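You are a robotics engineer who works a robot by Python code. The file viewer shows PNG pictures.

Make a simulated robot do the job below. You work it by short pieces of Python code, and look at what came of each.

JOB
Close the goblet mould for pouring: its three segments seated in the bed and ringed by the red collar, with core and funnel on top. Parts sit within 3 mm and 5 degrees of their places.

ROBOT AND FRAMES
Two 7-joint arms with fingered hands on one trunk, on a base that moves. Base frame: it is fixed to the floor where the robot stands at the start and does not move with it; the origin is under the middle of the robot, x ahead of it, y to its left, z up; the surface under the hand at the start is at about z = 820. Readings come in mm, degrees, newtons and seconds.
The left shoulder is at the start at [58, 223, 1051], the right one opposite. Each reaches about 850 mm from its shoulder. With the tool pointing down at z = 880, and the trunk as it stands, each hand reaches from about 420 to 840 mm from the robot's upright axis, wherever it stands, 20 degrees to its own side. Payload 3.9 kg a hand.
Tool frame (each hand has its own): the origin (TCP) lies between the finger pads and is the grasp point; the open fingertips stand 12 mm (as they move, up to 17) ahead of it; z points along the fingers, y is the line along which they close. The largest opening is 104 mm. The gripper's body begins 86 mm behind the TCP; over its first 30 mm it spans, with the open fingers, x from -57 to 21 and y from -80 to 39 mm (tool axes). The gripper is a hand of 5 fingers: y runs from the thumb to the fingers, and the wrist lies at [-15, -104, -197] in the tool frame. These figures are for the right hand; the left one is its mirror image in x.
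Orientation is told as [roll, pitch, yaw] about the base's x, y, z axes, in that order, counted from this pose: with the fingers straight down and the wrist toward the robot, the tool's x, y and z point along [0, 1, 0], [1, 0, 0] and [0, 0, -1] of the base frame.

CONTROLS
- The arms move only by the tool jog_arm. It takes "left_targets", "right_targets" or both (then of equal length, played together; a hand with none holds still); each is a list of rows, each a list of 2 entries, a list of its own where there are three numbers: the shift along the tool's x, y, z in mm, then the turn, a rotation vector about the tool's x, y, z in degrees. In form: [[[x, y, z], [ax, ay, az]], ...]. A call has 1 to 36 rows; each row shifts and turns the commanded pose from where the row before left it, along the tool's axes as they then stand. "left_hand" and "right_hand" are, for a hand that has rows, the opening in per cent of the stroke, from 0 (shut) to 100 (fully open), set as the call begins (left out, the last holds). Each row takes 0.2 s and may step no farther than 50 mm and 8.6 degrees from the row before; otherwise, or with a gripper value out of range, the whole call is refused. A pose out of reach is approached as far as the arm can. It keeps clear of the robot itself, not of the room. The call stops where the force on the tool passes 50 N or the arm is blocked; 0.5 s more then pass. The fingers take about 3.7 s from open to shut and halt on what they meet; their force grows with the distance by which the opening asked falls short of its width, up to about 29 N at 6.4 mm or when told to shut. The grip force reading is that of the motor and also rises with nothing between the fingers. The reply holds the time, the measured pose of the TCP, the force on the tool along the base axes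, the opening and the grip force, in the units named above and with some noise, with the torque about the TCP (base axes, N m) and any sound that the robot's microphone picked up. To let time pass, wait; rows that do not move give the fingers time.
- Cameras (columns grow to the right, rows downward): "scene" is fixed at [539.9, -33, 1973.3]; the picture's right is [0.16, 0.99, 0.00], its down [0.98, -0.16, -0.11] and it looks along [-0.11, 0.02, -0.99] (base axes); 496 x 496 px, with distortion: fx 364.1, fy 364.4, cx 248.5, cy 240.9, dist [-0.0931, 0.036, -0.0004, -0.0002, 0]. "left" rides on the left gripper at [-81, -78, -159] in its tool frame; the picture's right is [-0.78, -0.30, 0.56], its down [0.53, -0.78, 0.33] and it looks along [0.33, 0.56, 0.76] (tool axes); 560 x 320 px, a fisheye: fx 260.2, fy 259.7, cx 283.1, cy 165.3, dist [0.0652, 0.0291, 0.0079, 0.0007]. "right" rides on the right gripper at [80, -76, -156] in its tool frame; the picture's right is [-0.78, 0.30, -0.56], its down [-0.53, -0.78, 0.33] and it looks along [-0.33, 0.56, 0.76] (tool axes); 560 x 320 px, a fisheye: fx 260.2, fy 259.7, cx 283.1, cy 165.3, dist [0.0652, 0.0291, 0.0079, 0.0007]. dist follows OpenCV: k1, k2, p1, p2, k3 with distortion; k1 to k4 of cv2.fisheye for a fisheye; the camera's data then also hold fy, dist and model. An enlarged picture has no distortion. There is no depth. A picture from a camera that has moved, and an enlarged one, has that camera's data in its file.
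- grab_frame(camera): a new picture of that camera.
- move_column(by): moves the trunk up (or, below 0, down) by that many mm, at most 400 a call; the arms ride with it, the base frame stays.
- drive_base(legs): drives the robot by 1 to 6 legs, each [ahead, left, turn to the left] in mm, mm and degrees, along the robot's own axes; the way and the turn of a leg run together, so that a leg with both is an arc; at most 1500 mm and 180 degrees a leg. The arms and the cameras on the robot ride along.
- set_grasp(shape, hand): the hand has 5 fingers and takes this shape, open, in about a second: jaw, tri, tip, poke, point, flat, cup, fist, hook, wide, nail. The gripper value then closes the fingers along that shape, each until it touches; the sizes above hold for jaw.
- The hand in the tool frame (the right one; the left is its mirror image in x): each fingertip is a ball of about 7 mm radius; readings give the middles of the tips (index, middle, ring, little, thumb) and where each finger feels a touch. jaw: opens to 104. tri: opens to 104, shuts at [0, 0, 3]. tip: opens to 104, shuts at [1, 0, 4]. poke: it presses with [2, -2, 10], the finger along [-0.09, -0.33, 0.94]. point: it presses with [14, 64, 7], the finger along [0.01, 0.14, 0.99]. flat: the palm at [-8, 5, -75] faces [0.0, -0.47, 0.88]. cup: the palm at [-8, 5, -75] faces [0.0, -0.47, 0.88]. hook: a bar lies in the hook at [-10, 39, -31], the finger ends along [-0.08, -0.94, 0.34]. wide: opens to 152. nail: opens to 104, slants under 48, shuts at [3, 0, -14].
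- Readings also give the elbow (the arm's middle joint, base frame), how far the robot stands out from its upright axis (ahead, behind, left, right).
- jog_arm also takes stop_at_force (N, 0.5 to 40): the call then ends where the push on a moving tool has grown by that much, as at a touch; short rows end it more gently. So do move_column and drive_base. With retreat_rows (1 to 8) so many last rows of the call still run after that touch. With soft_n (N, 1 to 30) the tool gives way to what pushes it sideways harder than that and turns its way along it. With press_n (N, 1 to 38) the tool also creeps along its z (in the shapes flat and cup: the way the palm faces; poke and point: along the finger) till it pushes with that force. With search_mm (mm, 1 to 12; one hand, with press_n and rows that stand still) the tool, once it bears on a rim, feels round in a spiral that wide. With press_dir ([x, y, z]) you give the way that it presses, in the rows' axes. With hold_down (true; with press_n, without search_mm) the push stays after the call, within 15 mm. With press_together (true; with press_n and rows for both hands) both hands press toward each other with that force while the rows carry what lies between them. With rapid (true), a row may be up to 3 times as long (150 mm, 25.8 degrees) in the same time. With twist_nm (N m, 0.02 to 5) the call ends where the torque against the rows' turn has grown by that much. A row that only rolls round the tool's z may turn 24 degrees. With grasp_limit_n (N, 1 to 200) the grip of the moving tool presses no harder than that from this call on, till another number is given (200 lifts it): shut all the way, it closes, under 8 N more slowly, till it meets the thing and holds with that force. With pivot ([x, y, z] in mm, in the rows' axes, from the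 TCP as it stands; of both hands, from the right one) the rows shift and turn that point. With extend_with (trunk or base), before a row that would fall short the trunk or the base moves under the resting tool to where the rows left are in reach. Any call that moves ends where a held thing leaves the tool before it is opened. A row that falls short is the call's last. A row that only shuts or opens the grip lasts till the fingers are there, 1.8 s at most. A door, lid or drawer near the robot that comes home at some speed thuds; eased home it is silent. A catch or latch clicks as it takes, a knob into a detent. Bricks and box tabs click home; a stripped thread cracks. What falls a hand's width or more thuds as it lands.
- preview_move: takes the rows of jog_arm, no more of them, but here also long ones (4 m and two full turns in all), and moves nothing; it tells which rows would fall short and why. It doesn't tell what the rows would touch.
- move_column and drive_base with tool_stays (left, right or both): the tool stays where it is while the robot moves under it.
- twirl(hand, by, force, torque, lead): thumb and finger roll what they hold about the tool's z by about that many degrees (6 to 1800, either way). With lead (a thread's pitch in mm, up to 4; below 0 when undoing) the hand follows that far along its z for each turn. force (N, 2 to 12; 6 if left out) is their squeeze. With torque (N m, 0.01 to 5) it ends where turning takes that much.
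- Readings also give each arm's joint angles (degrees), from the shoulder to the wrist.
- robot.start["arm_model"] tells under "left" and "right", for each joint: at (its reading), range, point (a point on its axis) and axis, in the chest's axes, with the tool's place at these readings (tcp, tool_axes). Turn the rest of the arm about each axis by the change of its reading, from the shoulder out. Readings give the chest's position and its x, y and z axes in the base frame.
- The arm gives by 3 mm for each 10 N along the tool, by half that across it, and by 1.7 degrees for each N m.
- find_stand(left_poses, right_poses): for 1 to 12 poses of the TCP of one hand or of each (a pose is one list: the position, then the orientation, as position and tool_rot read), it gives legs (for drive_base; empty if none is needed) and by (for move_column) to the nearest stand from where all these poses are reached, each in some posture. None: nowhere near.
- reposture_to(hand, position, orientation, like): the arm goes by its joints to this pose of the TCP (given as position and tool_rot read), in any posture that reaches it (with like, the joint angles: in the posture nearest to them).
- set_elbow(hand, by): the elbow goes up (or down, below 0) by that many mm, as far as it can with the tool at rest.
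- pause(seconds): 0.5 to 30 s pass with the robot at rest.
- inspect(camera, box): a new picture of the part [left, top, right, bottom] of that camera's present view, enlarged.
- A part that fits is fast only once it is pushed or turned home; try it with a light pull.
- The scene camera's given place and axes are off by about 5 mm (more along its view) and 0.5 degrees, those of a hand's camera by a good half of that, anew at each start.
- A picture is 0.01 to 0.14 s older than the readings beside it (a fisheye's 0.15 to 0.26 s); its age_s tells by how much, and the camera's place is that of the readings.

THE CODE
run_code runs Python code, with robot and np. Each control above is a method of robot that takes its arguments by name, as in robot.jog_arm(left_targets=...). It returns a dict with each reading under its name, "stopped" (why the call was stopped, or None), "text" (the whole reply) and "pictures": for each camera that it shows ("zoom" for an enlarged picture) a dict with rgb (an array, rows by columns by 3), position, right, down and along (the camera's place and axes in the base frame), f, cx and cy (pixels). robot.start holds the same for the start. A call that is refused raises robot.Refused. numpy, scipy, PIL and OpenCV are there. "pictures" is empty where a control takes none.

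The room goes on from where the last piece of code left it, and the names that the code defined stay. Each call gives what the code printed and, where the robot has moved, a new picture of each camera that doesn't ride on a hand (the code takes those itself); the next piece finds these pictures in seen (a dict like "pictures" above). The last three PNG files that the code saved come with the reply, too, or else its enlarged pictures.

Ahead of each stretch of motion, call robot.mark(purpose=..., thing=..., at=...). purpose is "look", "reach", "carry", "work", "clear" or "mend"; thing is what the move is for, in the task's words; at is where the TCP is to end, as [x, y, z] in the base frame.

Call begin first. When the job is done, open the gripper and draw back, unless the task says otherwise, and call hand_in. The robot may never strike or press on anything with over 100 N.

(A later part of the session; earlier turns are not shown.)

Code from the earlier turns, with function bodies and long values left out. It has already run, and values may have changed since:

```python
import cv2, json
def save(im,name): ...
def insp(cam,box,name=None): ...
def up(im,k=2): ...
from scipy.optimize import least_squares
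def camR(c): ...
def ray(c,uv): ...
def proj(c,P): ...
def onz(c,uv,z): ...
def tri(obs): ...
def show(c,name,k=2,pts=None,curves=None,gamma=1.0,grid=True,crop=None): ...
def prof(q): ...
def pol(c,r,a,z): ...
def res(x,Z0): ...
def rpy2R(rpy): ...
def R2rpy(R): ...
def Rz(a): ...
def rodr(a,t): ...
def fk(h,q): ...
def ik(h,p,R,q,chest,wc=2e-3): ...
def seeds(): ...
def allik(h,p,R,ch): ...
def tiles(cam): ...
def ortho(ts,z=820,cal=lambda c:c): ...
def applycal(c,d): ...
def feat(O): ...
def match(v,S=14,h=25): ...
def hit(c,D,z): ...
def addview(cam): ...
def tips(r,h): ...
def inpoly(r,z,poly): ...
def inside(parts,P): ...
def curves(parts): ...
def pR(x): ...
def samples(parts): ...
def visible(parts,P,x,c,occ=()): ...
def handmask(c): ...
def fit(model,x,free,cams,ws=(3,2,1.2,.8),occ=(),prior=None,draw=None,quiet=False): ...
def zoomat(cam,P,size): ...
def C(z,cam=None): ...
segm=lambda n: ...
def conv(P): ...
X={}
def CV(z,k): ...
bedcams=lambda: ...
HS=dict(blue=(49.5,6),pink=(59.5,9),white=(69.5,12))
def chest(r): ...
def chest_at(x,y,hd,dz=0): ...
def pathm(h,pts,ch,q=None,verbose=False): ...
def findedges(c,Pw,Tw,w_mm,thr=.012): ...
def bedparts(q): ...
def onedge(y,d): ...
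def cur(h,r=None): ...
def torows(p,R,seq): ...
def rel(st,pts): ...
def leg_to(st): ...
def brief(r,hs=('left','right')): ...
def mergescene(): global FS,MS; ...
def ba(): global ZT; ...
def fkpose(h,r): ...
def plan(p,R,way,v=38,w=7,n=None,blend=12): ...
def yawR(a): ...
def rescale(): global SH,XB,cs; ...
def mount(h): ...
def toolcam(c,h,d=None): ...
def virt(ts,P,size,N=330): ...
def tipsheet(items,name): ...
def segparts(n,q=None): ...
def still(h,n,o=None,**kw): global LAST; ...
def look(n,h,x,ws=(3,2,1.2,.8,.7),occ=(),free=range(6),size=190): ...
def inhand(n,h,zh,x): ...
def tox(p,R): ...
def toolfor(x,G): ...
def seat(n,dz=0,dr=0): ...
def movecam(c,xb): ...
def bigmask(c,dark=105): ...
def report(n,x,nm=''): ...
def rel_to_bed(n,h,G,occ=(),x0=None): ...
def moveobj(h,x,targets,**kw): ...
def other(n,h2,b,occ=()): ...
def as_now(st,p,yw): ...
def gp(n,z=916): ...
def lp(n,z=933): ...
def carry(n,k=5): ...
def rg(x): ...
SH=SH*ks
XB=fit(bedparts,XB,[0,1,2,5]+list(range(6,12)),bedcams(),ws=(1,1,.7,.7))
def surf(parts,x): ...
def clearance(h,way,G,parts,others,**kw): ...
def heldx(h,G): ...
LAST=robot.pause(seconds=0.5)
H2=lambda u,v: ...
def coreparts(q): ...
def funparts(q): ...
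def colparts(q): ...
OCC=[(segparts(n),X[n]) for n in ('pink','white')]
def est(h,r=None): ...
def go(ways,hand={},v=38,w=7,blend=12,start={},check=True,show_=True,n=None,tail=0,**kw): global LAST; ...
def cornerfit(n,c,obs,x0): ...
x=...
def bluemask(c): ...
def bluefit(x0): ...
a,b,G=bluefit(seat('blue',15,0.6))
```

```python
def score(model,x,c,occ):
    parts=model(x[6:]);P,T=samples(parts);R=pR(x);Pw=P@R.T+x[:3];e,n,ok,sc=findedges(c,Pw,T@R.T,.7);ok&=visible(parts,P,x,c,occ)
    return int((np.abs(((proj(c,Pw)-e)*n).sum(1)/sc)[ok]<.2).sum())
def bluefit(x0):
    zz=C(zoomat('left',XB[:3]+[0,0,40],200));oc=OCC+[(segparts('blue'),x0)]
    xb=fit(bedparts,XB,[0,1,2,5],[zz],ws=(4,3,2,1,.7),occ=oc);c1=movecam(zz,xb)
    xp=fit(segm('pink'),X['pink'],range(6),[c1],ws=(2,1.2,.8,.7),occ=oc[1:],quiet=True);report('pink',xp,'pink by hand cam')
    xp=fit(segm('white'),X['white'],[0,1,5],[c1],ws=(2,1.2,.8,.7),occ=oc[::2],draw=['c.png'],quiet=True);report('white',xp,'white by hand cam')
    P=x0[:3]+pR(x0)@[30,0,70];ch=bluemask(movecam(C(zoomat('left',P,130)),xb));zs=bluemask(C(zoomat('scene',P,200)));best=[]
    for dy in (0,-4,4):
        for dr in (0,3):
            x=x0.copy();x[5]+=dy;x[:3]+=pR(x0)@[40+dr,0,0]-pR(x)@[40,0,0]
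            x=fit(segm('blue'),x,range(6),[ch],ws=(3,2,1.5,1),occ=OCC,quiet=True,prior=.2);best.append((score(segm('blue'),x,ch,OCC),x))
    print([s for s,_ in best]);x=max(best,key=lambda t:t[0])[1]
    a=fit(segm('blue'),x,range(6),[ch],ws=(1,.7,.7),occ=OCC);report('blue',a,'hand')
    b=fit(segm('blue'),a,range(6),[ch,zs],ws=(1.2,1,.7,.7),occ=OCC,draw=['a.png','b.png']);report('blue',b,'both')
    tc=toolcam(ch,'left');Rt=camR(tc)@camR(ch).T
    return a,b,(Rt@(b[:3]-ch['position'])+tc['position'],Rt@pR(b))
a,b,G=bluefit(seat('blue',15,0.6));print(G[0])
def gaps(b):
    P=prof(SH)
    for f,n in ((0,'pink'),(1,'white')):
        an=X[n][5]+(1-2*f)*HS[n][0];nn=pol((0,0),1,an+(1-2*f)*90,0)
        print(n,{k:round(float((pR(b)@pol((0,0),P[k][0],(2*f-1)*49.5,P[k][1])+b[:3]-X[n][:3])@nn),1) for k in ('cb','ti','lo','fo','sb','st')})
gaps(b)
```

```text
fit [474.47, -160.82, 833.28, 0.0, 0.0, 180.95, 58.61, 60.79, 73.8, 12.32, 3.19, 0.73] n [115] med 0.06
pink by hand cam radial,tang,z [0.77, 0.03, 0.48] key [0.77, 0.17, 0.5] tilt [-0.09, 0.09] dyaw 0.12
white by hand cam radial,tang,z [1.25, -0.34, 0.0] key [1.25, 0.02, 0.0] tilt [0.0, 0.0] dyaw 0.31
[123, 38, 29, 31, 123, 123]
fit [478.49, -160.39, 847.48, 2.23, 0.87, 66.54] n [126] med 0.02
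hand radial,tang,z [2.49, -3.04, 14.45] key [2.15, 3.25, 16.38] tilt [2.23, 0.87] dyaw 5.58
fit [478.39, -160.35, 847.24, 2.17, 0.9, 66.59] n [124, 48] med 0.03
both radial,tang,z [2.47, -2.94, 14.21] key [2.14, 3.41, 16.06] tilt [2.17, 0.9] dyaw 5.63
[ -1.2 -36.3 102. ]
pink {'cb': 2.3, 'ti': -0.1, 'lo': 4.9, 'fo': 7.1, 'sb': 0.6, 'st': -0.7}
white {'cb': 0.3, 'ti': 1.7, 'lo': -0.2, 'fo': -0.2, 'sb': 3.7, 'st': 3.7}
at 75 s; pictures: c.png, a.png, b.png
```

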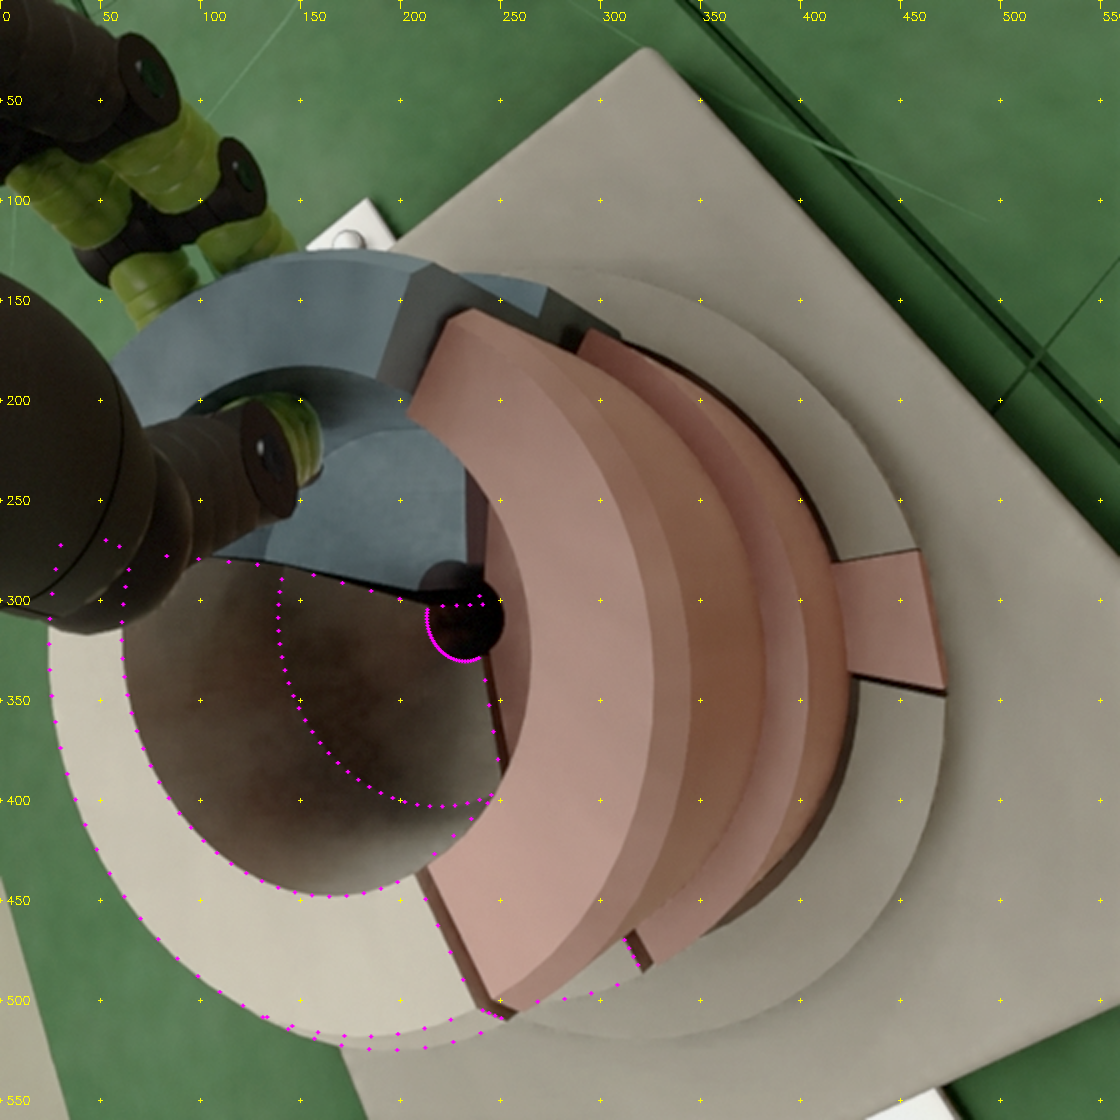

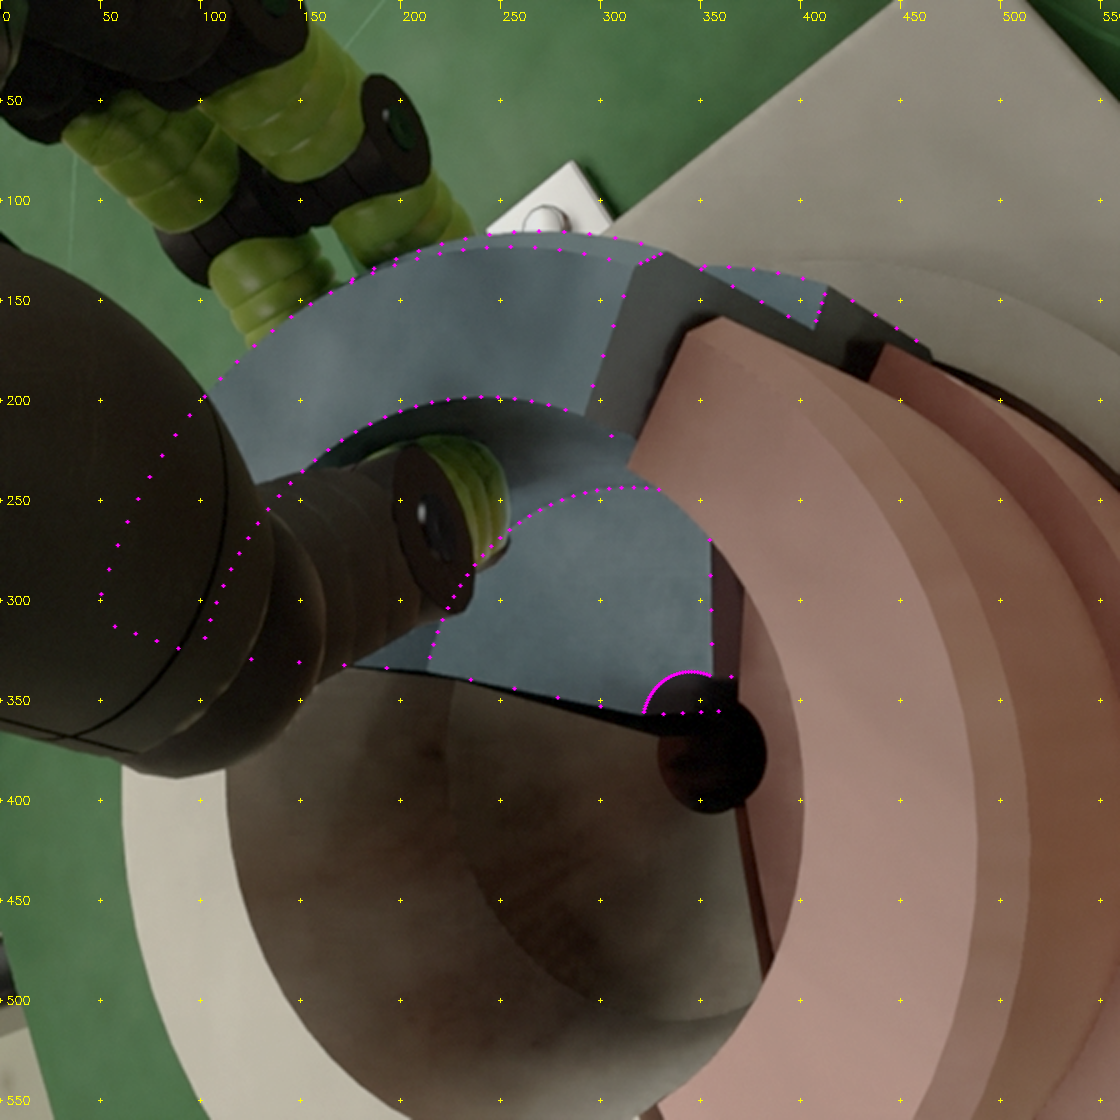

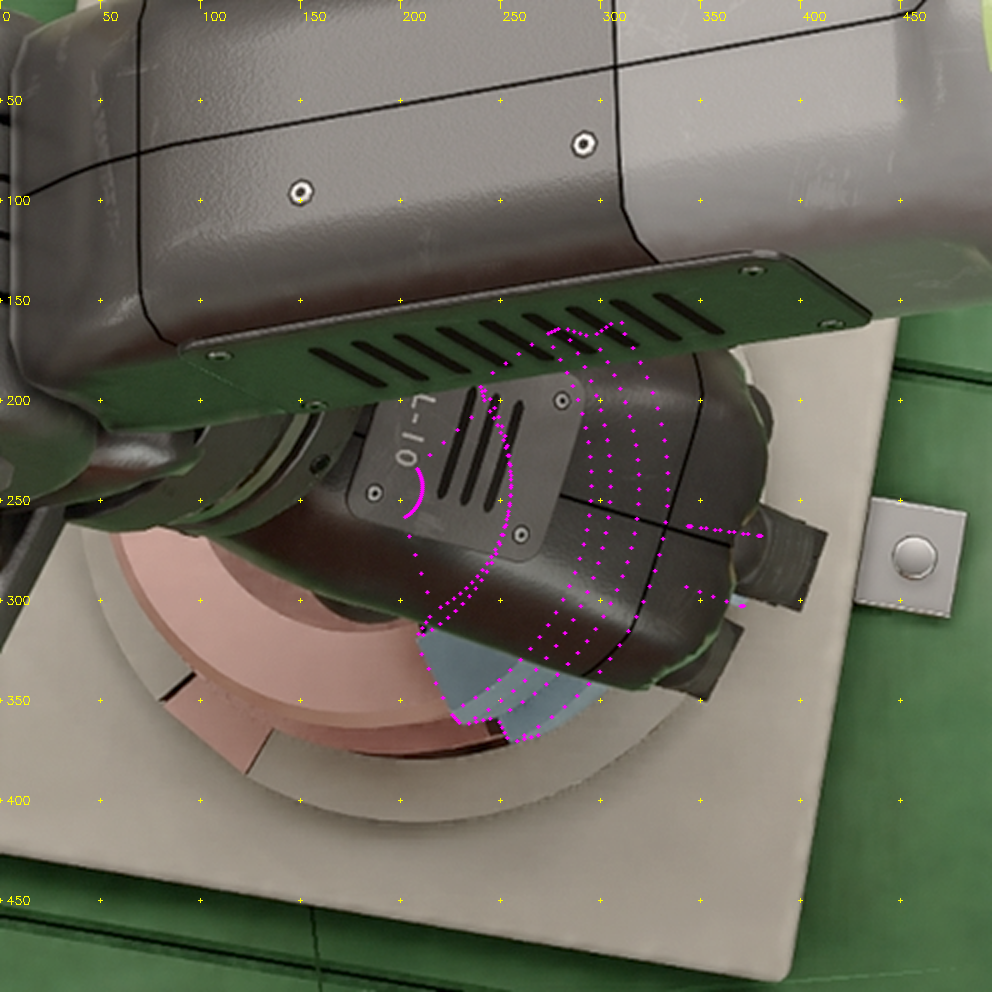

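```python
x=seat('blue',14.5,0.2)*.15+b*.85
r=moveobj('left',x,[seat('blue',14.5,0.2)],v=3,w=2,tail=2)
a,b,G=bluefit(seat('blue',14.5,0.6));print(G[0]);gaps(b)
```

```text
t 76.9 stopped None ["left joints allow a turn about the tool's z of: [130.0, -220.0]", 'robot x, y, heading: [39.2, 36.7, -23.4]']
  left position=[496.0, -125.5, 945.4] tool_rot=[-0.1, 3.8, 58.6] ft_force=[0.3, 0.7, -1.7] mean force=[0.23, -0.07, -2.1] wrist_torque=[0.05, -0.01, -0.02] grip_width=13.5 grasp_force=20.8 fingertips=[[-9.1, 13.7, 3.6], [9.6, 13.4, 2.7], [24.7, -4.0, -65.1], [37.1, -6.1, -70.8], [-0.7, -13.9, 3.0]] touch=[[-7.9, 10.3, 3.7], [9.2, 8.4, 3.2], None, None, [-0.6, -9.7, 3.0]] joint angles=[104.8, 1.5, -112.3, 78.4, -87.2, 101.6, -25.6] elbow=[438.5, 97.5, 1238.6]
fit [475.38, -163.26, 833.13, 0.0, 0.0, 181.99, 58.61, 60.79, 73.8, 12.32, 3.19, 0.73] n [123] med 0.06
pink by hand cam radial,tang,z [0.63, 0.06, 0.32] key [0.62, -1.02, 0.39] tilt [-0.18, 0.12] dyaw -0.95
white by hand cam radial,tang,z [1.14, -0.57, 0.0] key [1.11, 1.59, 0.0] tilt [0.0, 0.0] dyaw 1.90
[118, 60, 118, 57, 118, 25]
fit [473.4, -161.13, 847.43, -0.47, 0.75, 60.44] n [123] med 0.03
hand radial,tang,z [-0.63, 1.05, 14.41] key [-0.64, 0.47, 13.52] tilt [-0.47, 0.75] dyaw -0.51
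fit [473.57, -161.14, 847.68, -0.37, 0.7, 60.47] n [123, 42] med 0.05
both radial,tang,z [-0.56, 0.89, 14.65] key [-0.57, 0.34, 13.9] tilt [-0.37, 0.7] dyaw -0.49
[ -1.8 -37.6 100.9]
pink {'cb': 1.4, 'ti': 1.3, 'lo': 1.2, 'fo': 1.0, 'sb': 0.7, 'st': 0.8}
white {'cb': 2.4, 'ti': 2.0, 'lo': 1.9, 'fo': 1.2, 'sb': -0.1, 'st': 0.4}
at 77 s; pictures: scene, c.png, a.png, b.png
```

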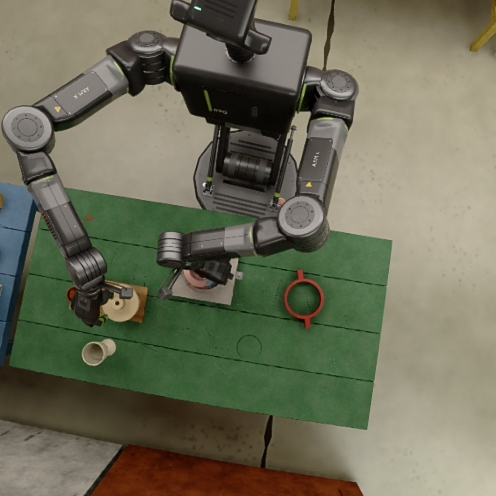

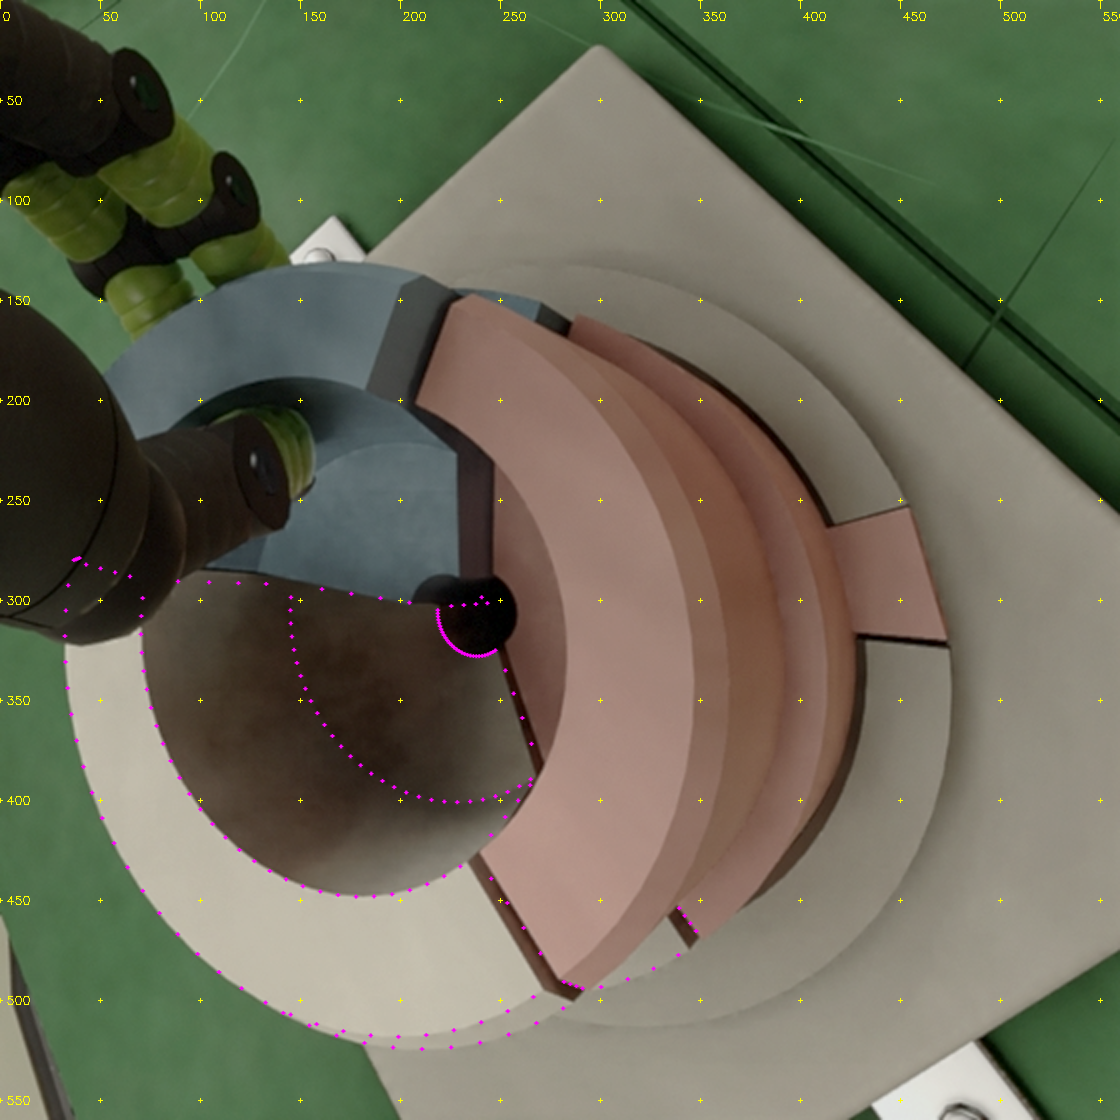

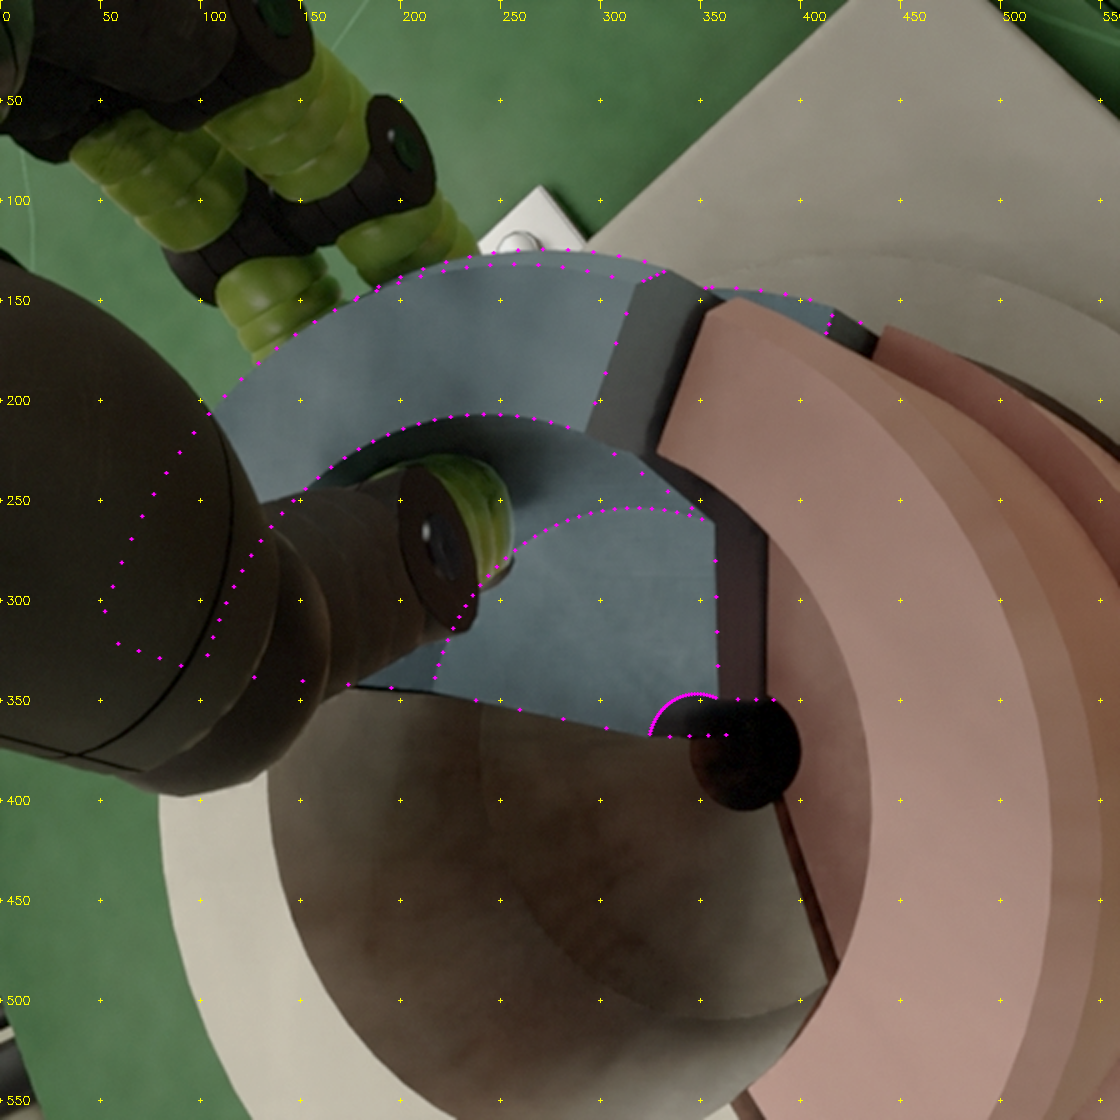

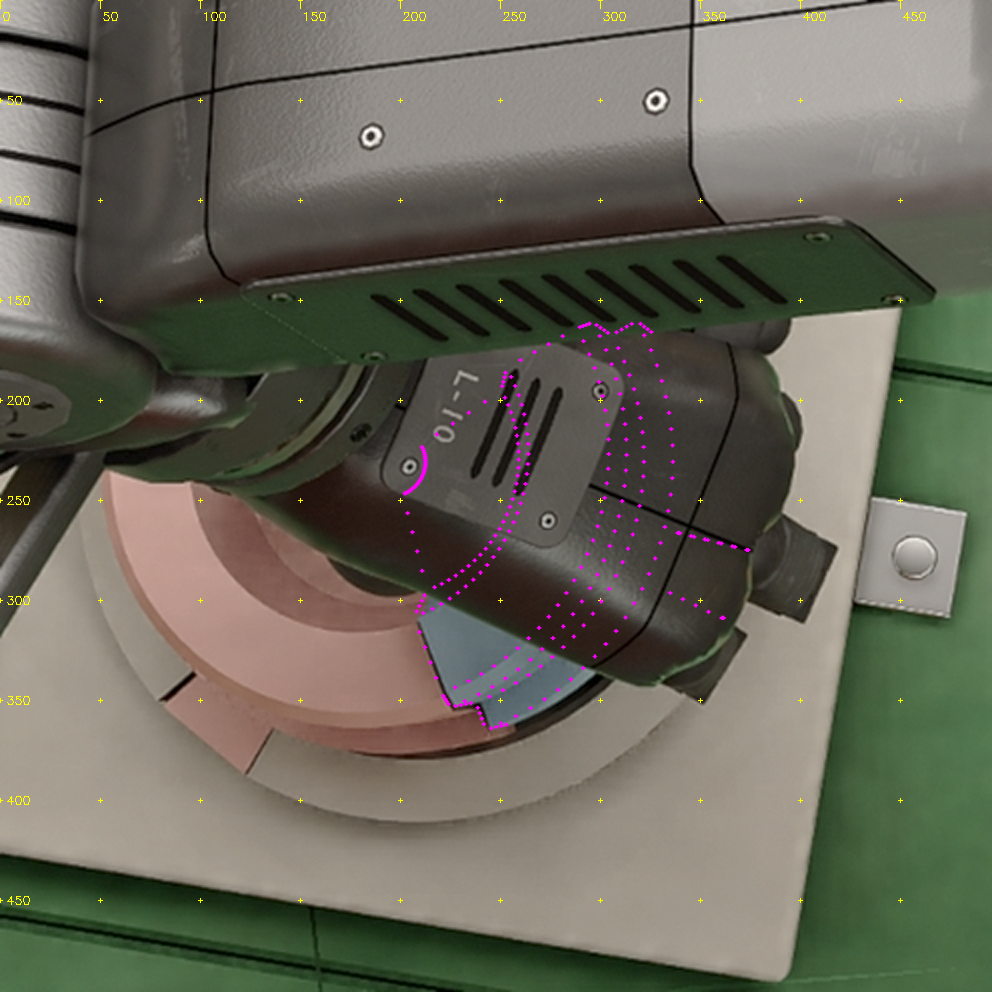

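```python
def bluefit(x0):
    zz=C(zoomat('left',XB[:3]+[0,0,40],200));oc=OCC+[(segparts('blue'),x0)]
    xb=fit(bedparts,XB,[0,1,2],[zz],ws=(4,3,2,1,.7),occ=oc);c1=movecam(zz,xb)
    xp=fit(segm('pink'),X['pink'],range(6),[c1],ws=(2,1.2,.8,.7),occ=oc[1:],quiet=True,draw=['c.png']);report('pink',xp,'pink by hand cam')
    P=x0[:3]+pR(x0)@[30,0,70];ch=bluemask(movecam(C(zoomat('left',P,130)),xb));zs=bluemask(C(zoomat('scene',P,200)));best=[]
    for dy in (0,-3,3):
        for dr in (0,2):
            x=x0.copy();x[5]+=dy;x[:3]+=pR(x0)@[40+dr,0,0]-pR(x)@[40,0,0]
            x=fit(segm('blue'),x,range(6),[ch],ws=(3,2,1.5,1),occ=OCC,quiet=True,prior=.2);best.append((score(segm('blue'),x,ch,OCC),x))
    print([s for s,_ in best]);x=max(best,key=lambda t:t[0])[1]
    a=fit(segm('blue'),x,range(6),[ch],ws=(1,.7,.7),occ=OCC);report('blue',a,'hand')
    b=fit(segm('blue'),a,range(6),[ch,zs],ws=(1.2,1,.7,.7),occ=OCC,draw=['a.png','b.png']);report('blue',b,'both')
    tc=toolcam(ch,'left');Rt=camR(tc)@camR(ch).T
    return a,b,(Rt@(b[:3]-ch['position'])+tc['position'],Rt@pR(b))
a,b,G=bluefit(b);gaps(b)
```

```text
fit [475.38, -163.26, 833.24, 0.0, 0.0, 180.96, 58.61, 60.79, 73.8, 12.32, 3.19, 0.73] n [132] med 0.08
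pink by hand cam radial,tang,z [0.7, 0.04, 0.21] key [0.7, 0.13, 0.32] tilt [-0.22, 0.11] dyaw 0.08
[119, 119, 119, 119, 119, 119]
fit [473.36, -161.08, 847.25, -0.49, 0.76, 61.49] n [123] med 0.02
hand radial,tang,z [-0.61, 1.11, 14.23] key [-0.62, 1.72, 13.33] tilt [-0.49, 0.76] dyaw 0.54
fit [473.5, -161.11, 847.42, -0.42, 0.73, 61.49] n [123, 45] med 0.06
both radial,tang,z [-0.57, 0.98, 14.39] key [-0.57, 1.58, 13.57] tilt [-0.42, 0.73] dyaw 0.53
pink {'cb': 2.4, 'ti': 2.0, 'lo': 2.4, 'fo': 2.1, 'sb': 0.9, 'st': 1.0}
white {'cb': 1.5, 'ti': 1.4, 'lo': 0.9, 'fo': 0.1, 'sb': -0.3, 'st': 0.2}
at 77 s; pictures: c.png, a.png, b.png
```

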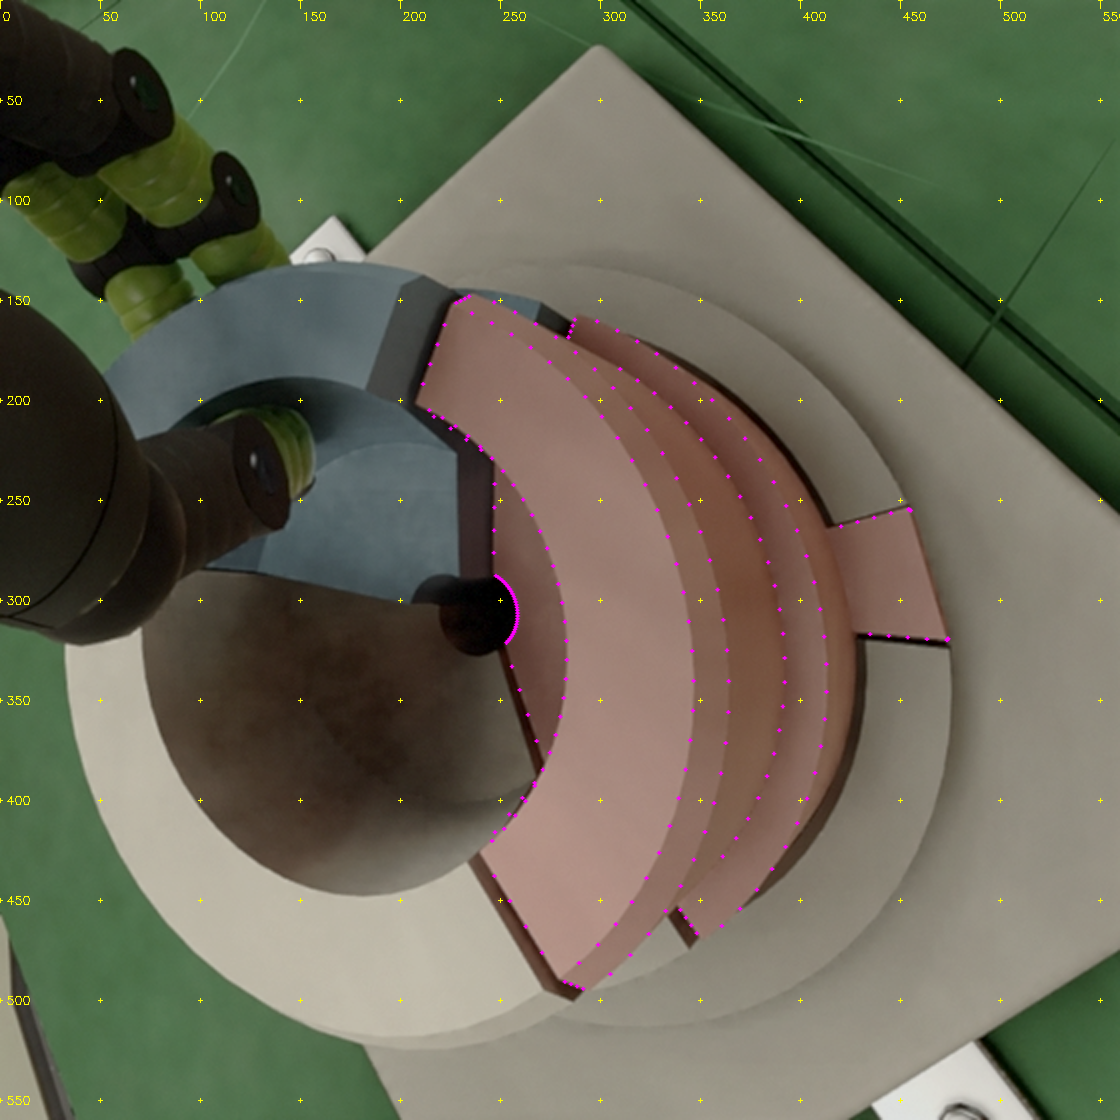

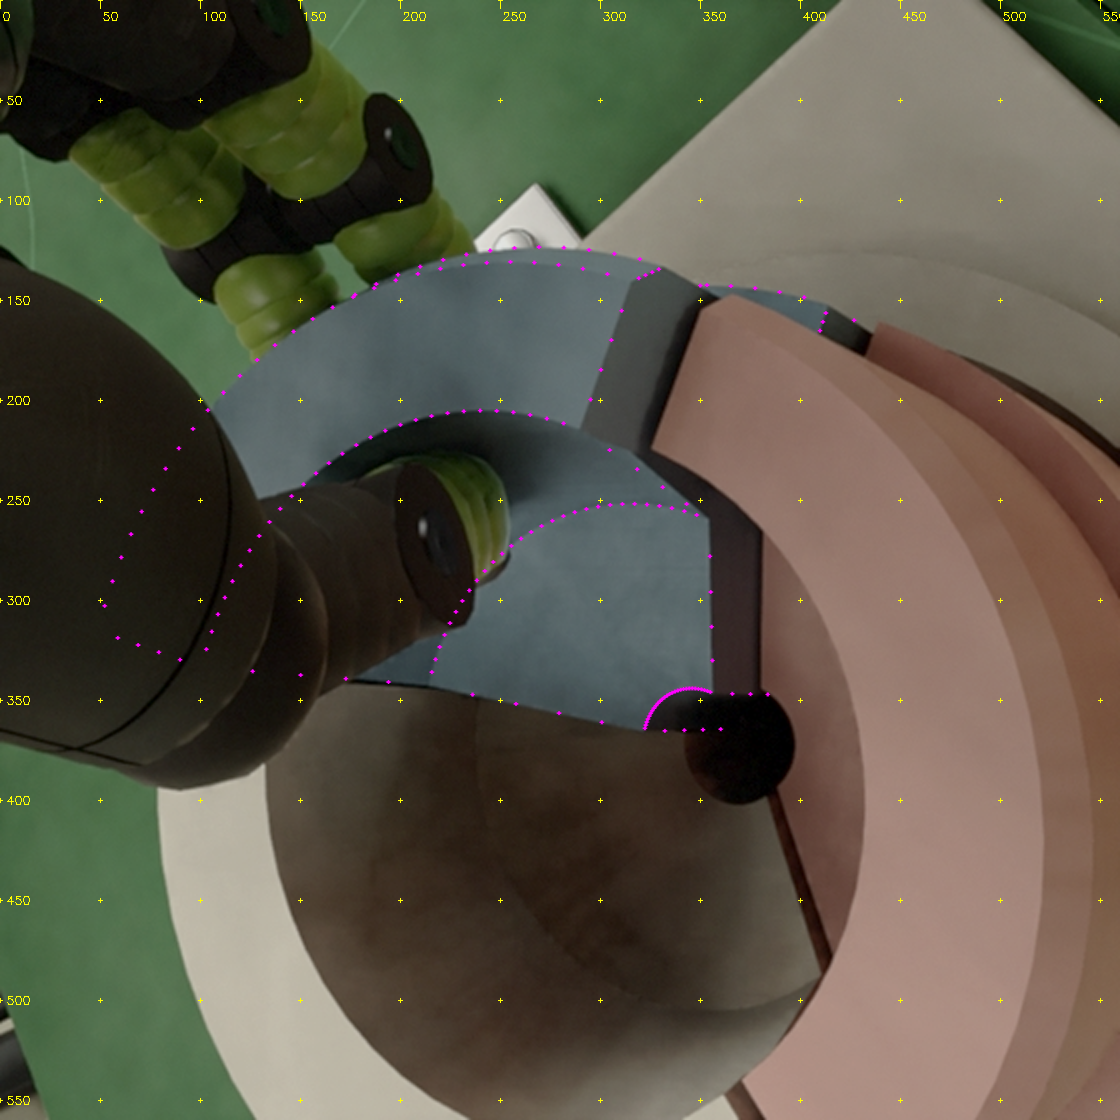

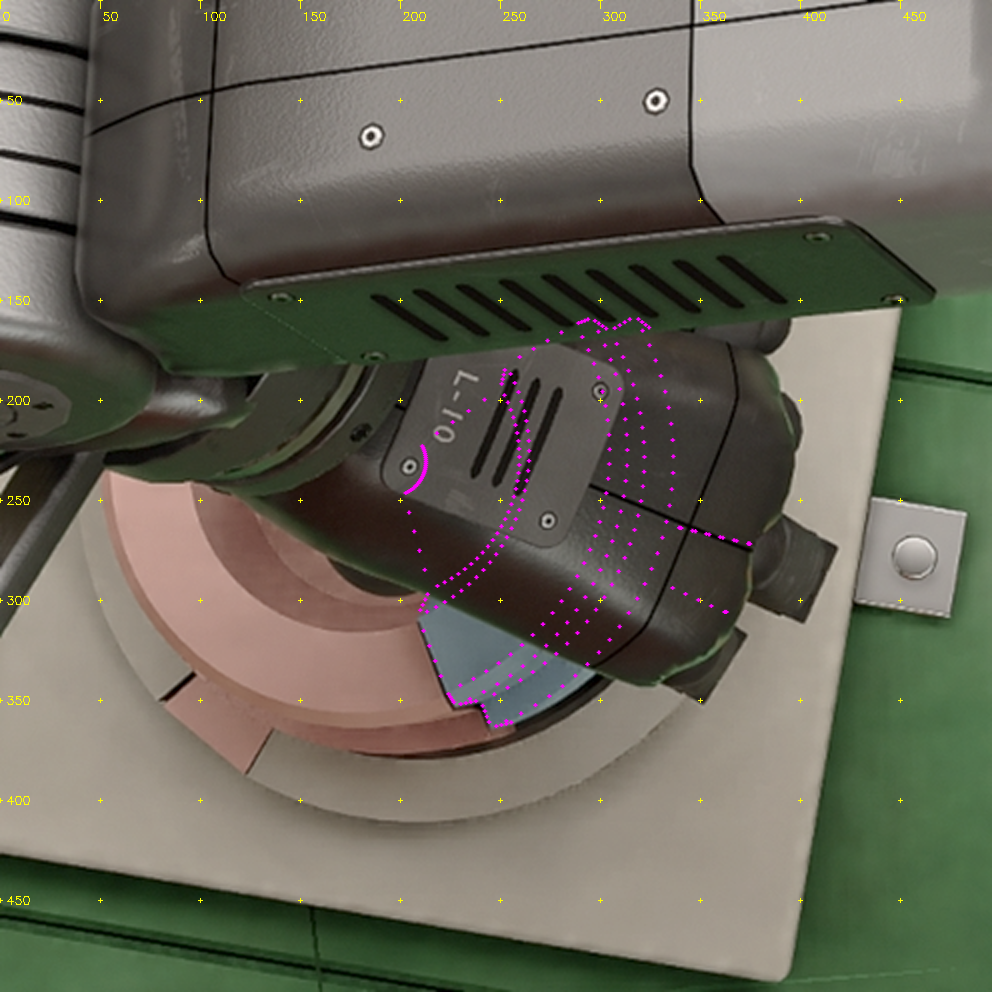

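```python
def objrows(h,x,targets,**kw):
    global LAST
    p,R=est(h);Gx=(R.T@(x[:3]-p),R.T@pR(x));LAST=robot.jog_arm(**{h+'_targets':torows(p,R,[toolfor(t,Gx) for t in targets])},**kw);brief(LAST,[h]);return LAST
r=objrows('left',b,[seat('blue',z,0) for z in (14.2,13.5,12,10,7.5,5,2.5,.5,-1.5)],stop_at_force=5)
a,b,G=bluefit(heldx('left',G));gaps(b)
```

```text
t 79.1 stopped None ["left joints allow a turn about the tool's z of: [130.0, -220.0]", 'robot x, y, heading: [39.2, 36.7, -23.4]']
  left position=[496.7, -125.4, 932.2] tool_rot=[-0.7, 2.9, 58.3] ft_force=[0.7, 0.1, 0.1] wrist_torque=[0.02, 0.02, -0.01] grip_width=13.5 grasp_force=21.4 fingertips=[[-9.1, 13.7, 3.6], [9.2, 13.8, 2.4], [24.7, -4.0, -65.1], [37.1, -6.1, -70.8], [0.3, -14.3, 2.0]] touch=[[-8.5, 10.0, 4.3], [9.2, 9.6, 4.3], None, None, [0.1, -9.6, 3.0]] joint angles=[103.5, 0.6, -113.4, 77.9, -88.5, 100.8, -25.1] elbow=[438.3, 92.4, 1232.6]
fit [475.81, -162.55, 831.73, 0.0, 0.0, 180.96, 58.61, 60.79, 73.8, 12.32, 3.19, 0.73] n [129] med 0.09
pink by hand cam radial,tang,z [0.79, 0.04, 0.37] key [0.79, 0.27, 0.5] tilt [-0.12, -0.04] dyaw 0.20
[112, 107, 110, 106, 110, 111]
fit [474.03, -161.78, 833.98, -0.22, -0.24, 60.14] n [117] med 0.03
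hand radial,tang,z [-0.9, 0.19, 0.95] key [-0.9, -0.75, 0.87] tilt [-0.22, -0.24] dyaw -0.82
fit [474.08, -161.78, 833.66, -0.33, -0.29, 60.14] n [118, 35] med 0.06
both radial,tang,z [-0.87, 0.14, 0.63] key [-0.88, -0.78, 0.47] tilt [-0.33, -0.29] dyaw -0.81
pink {'cb': 0.6, 'ti': 0.6, 'lo': 0.3, 'fo': -0.0, 'sb': -0.0, 'st': 0.2}
white {'cb': 1.3, 'ti': 0.6, 'lo': 1.6, 'fo': 1.7, 'sb': -0.1, 'st': -0.2}
at 79 s; pictures: scene, c.png, a.png, b.png
```

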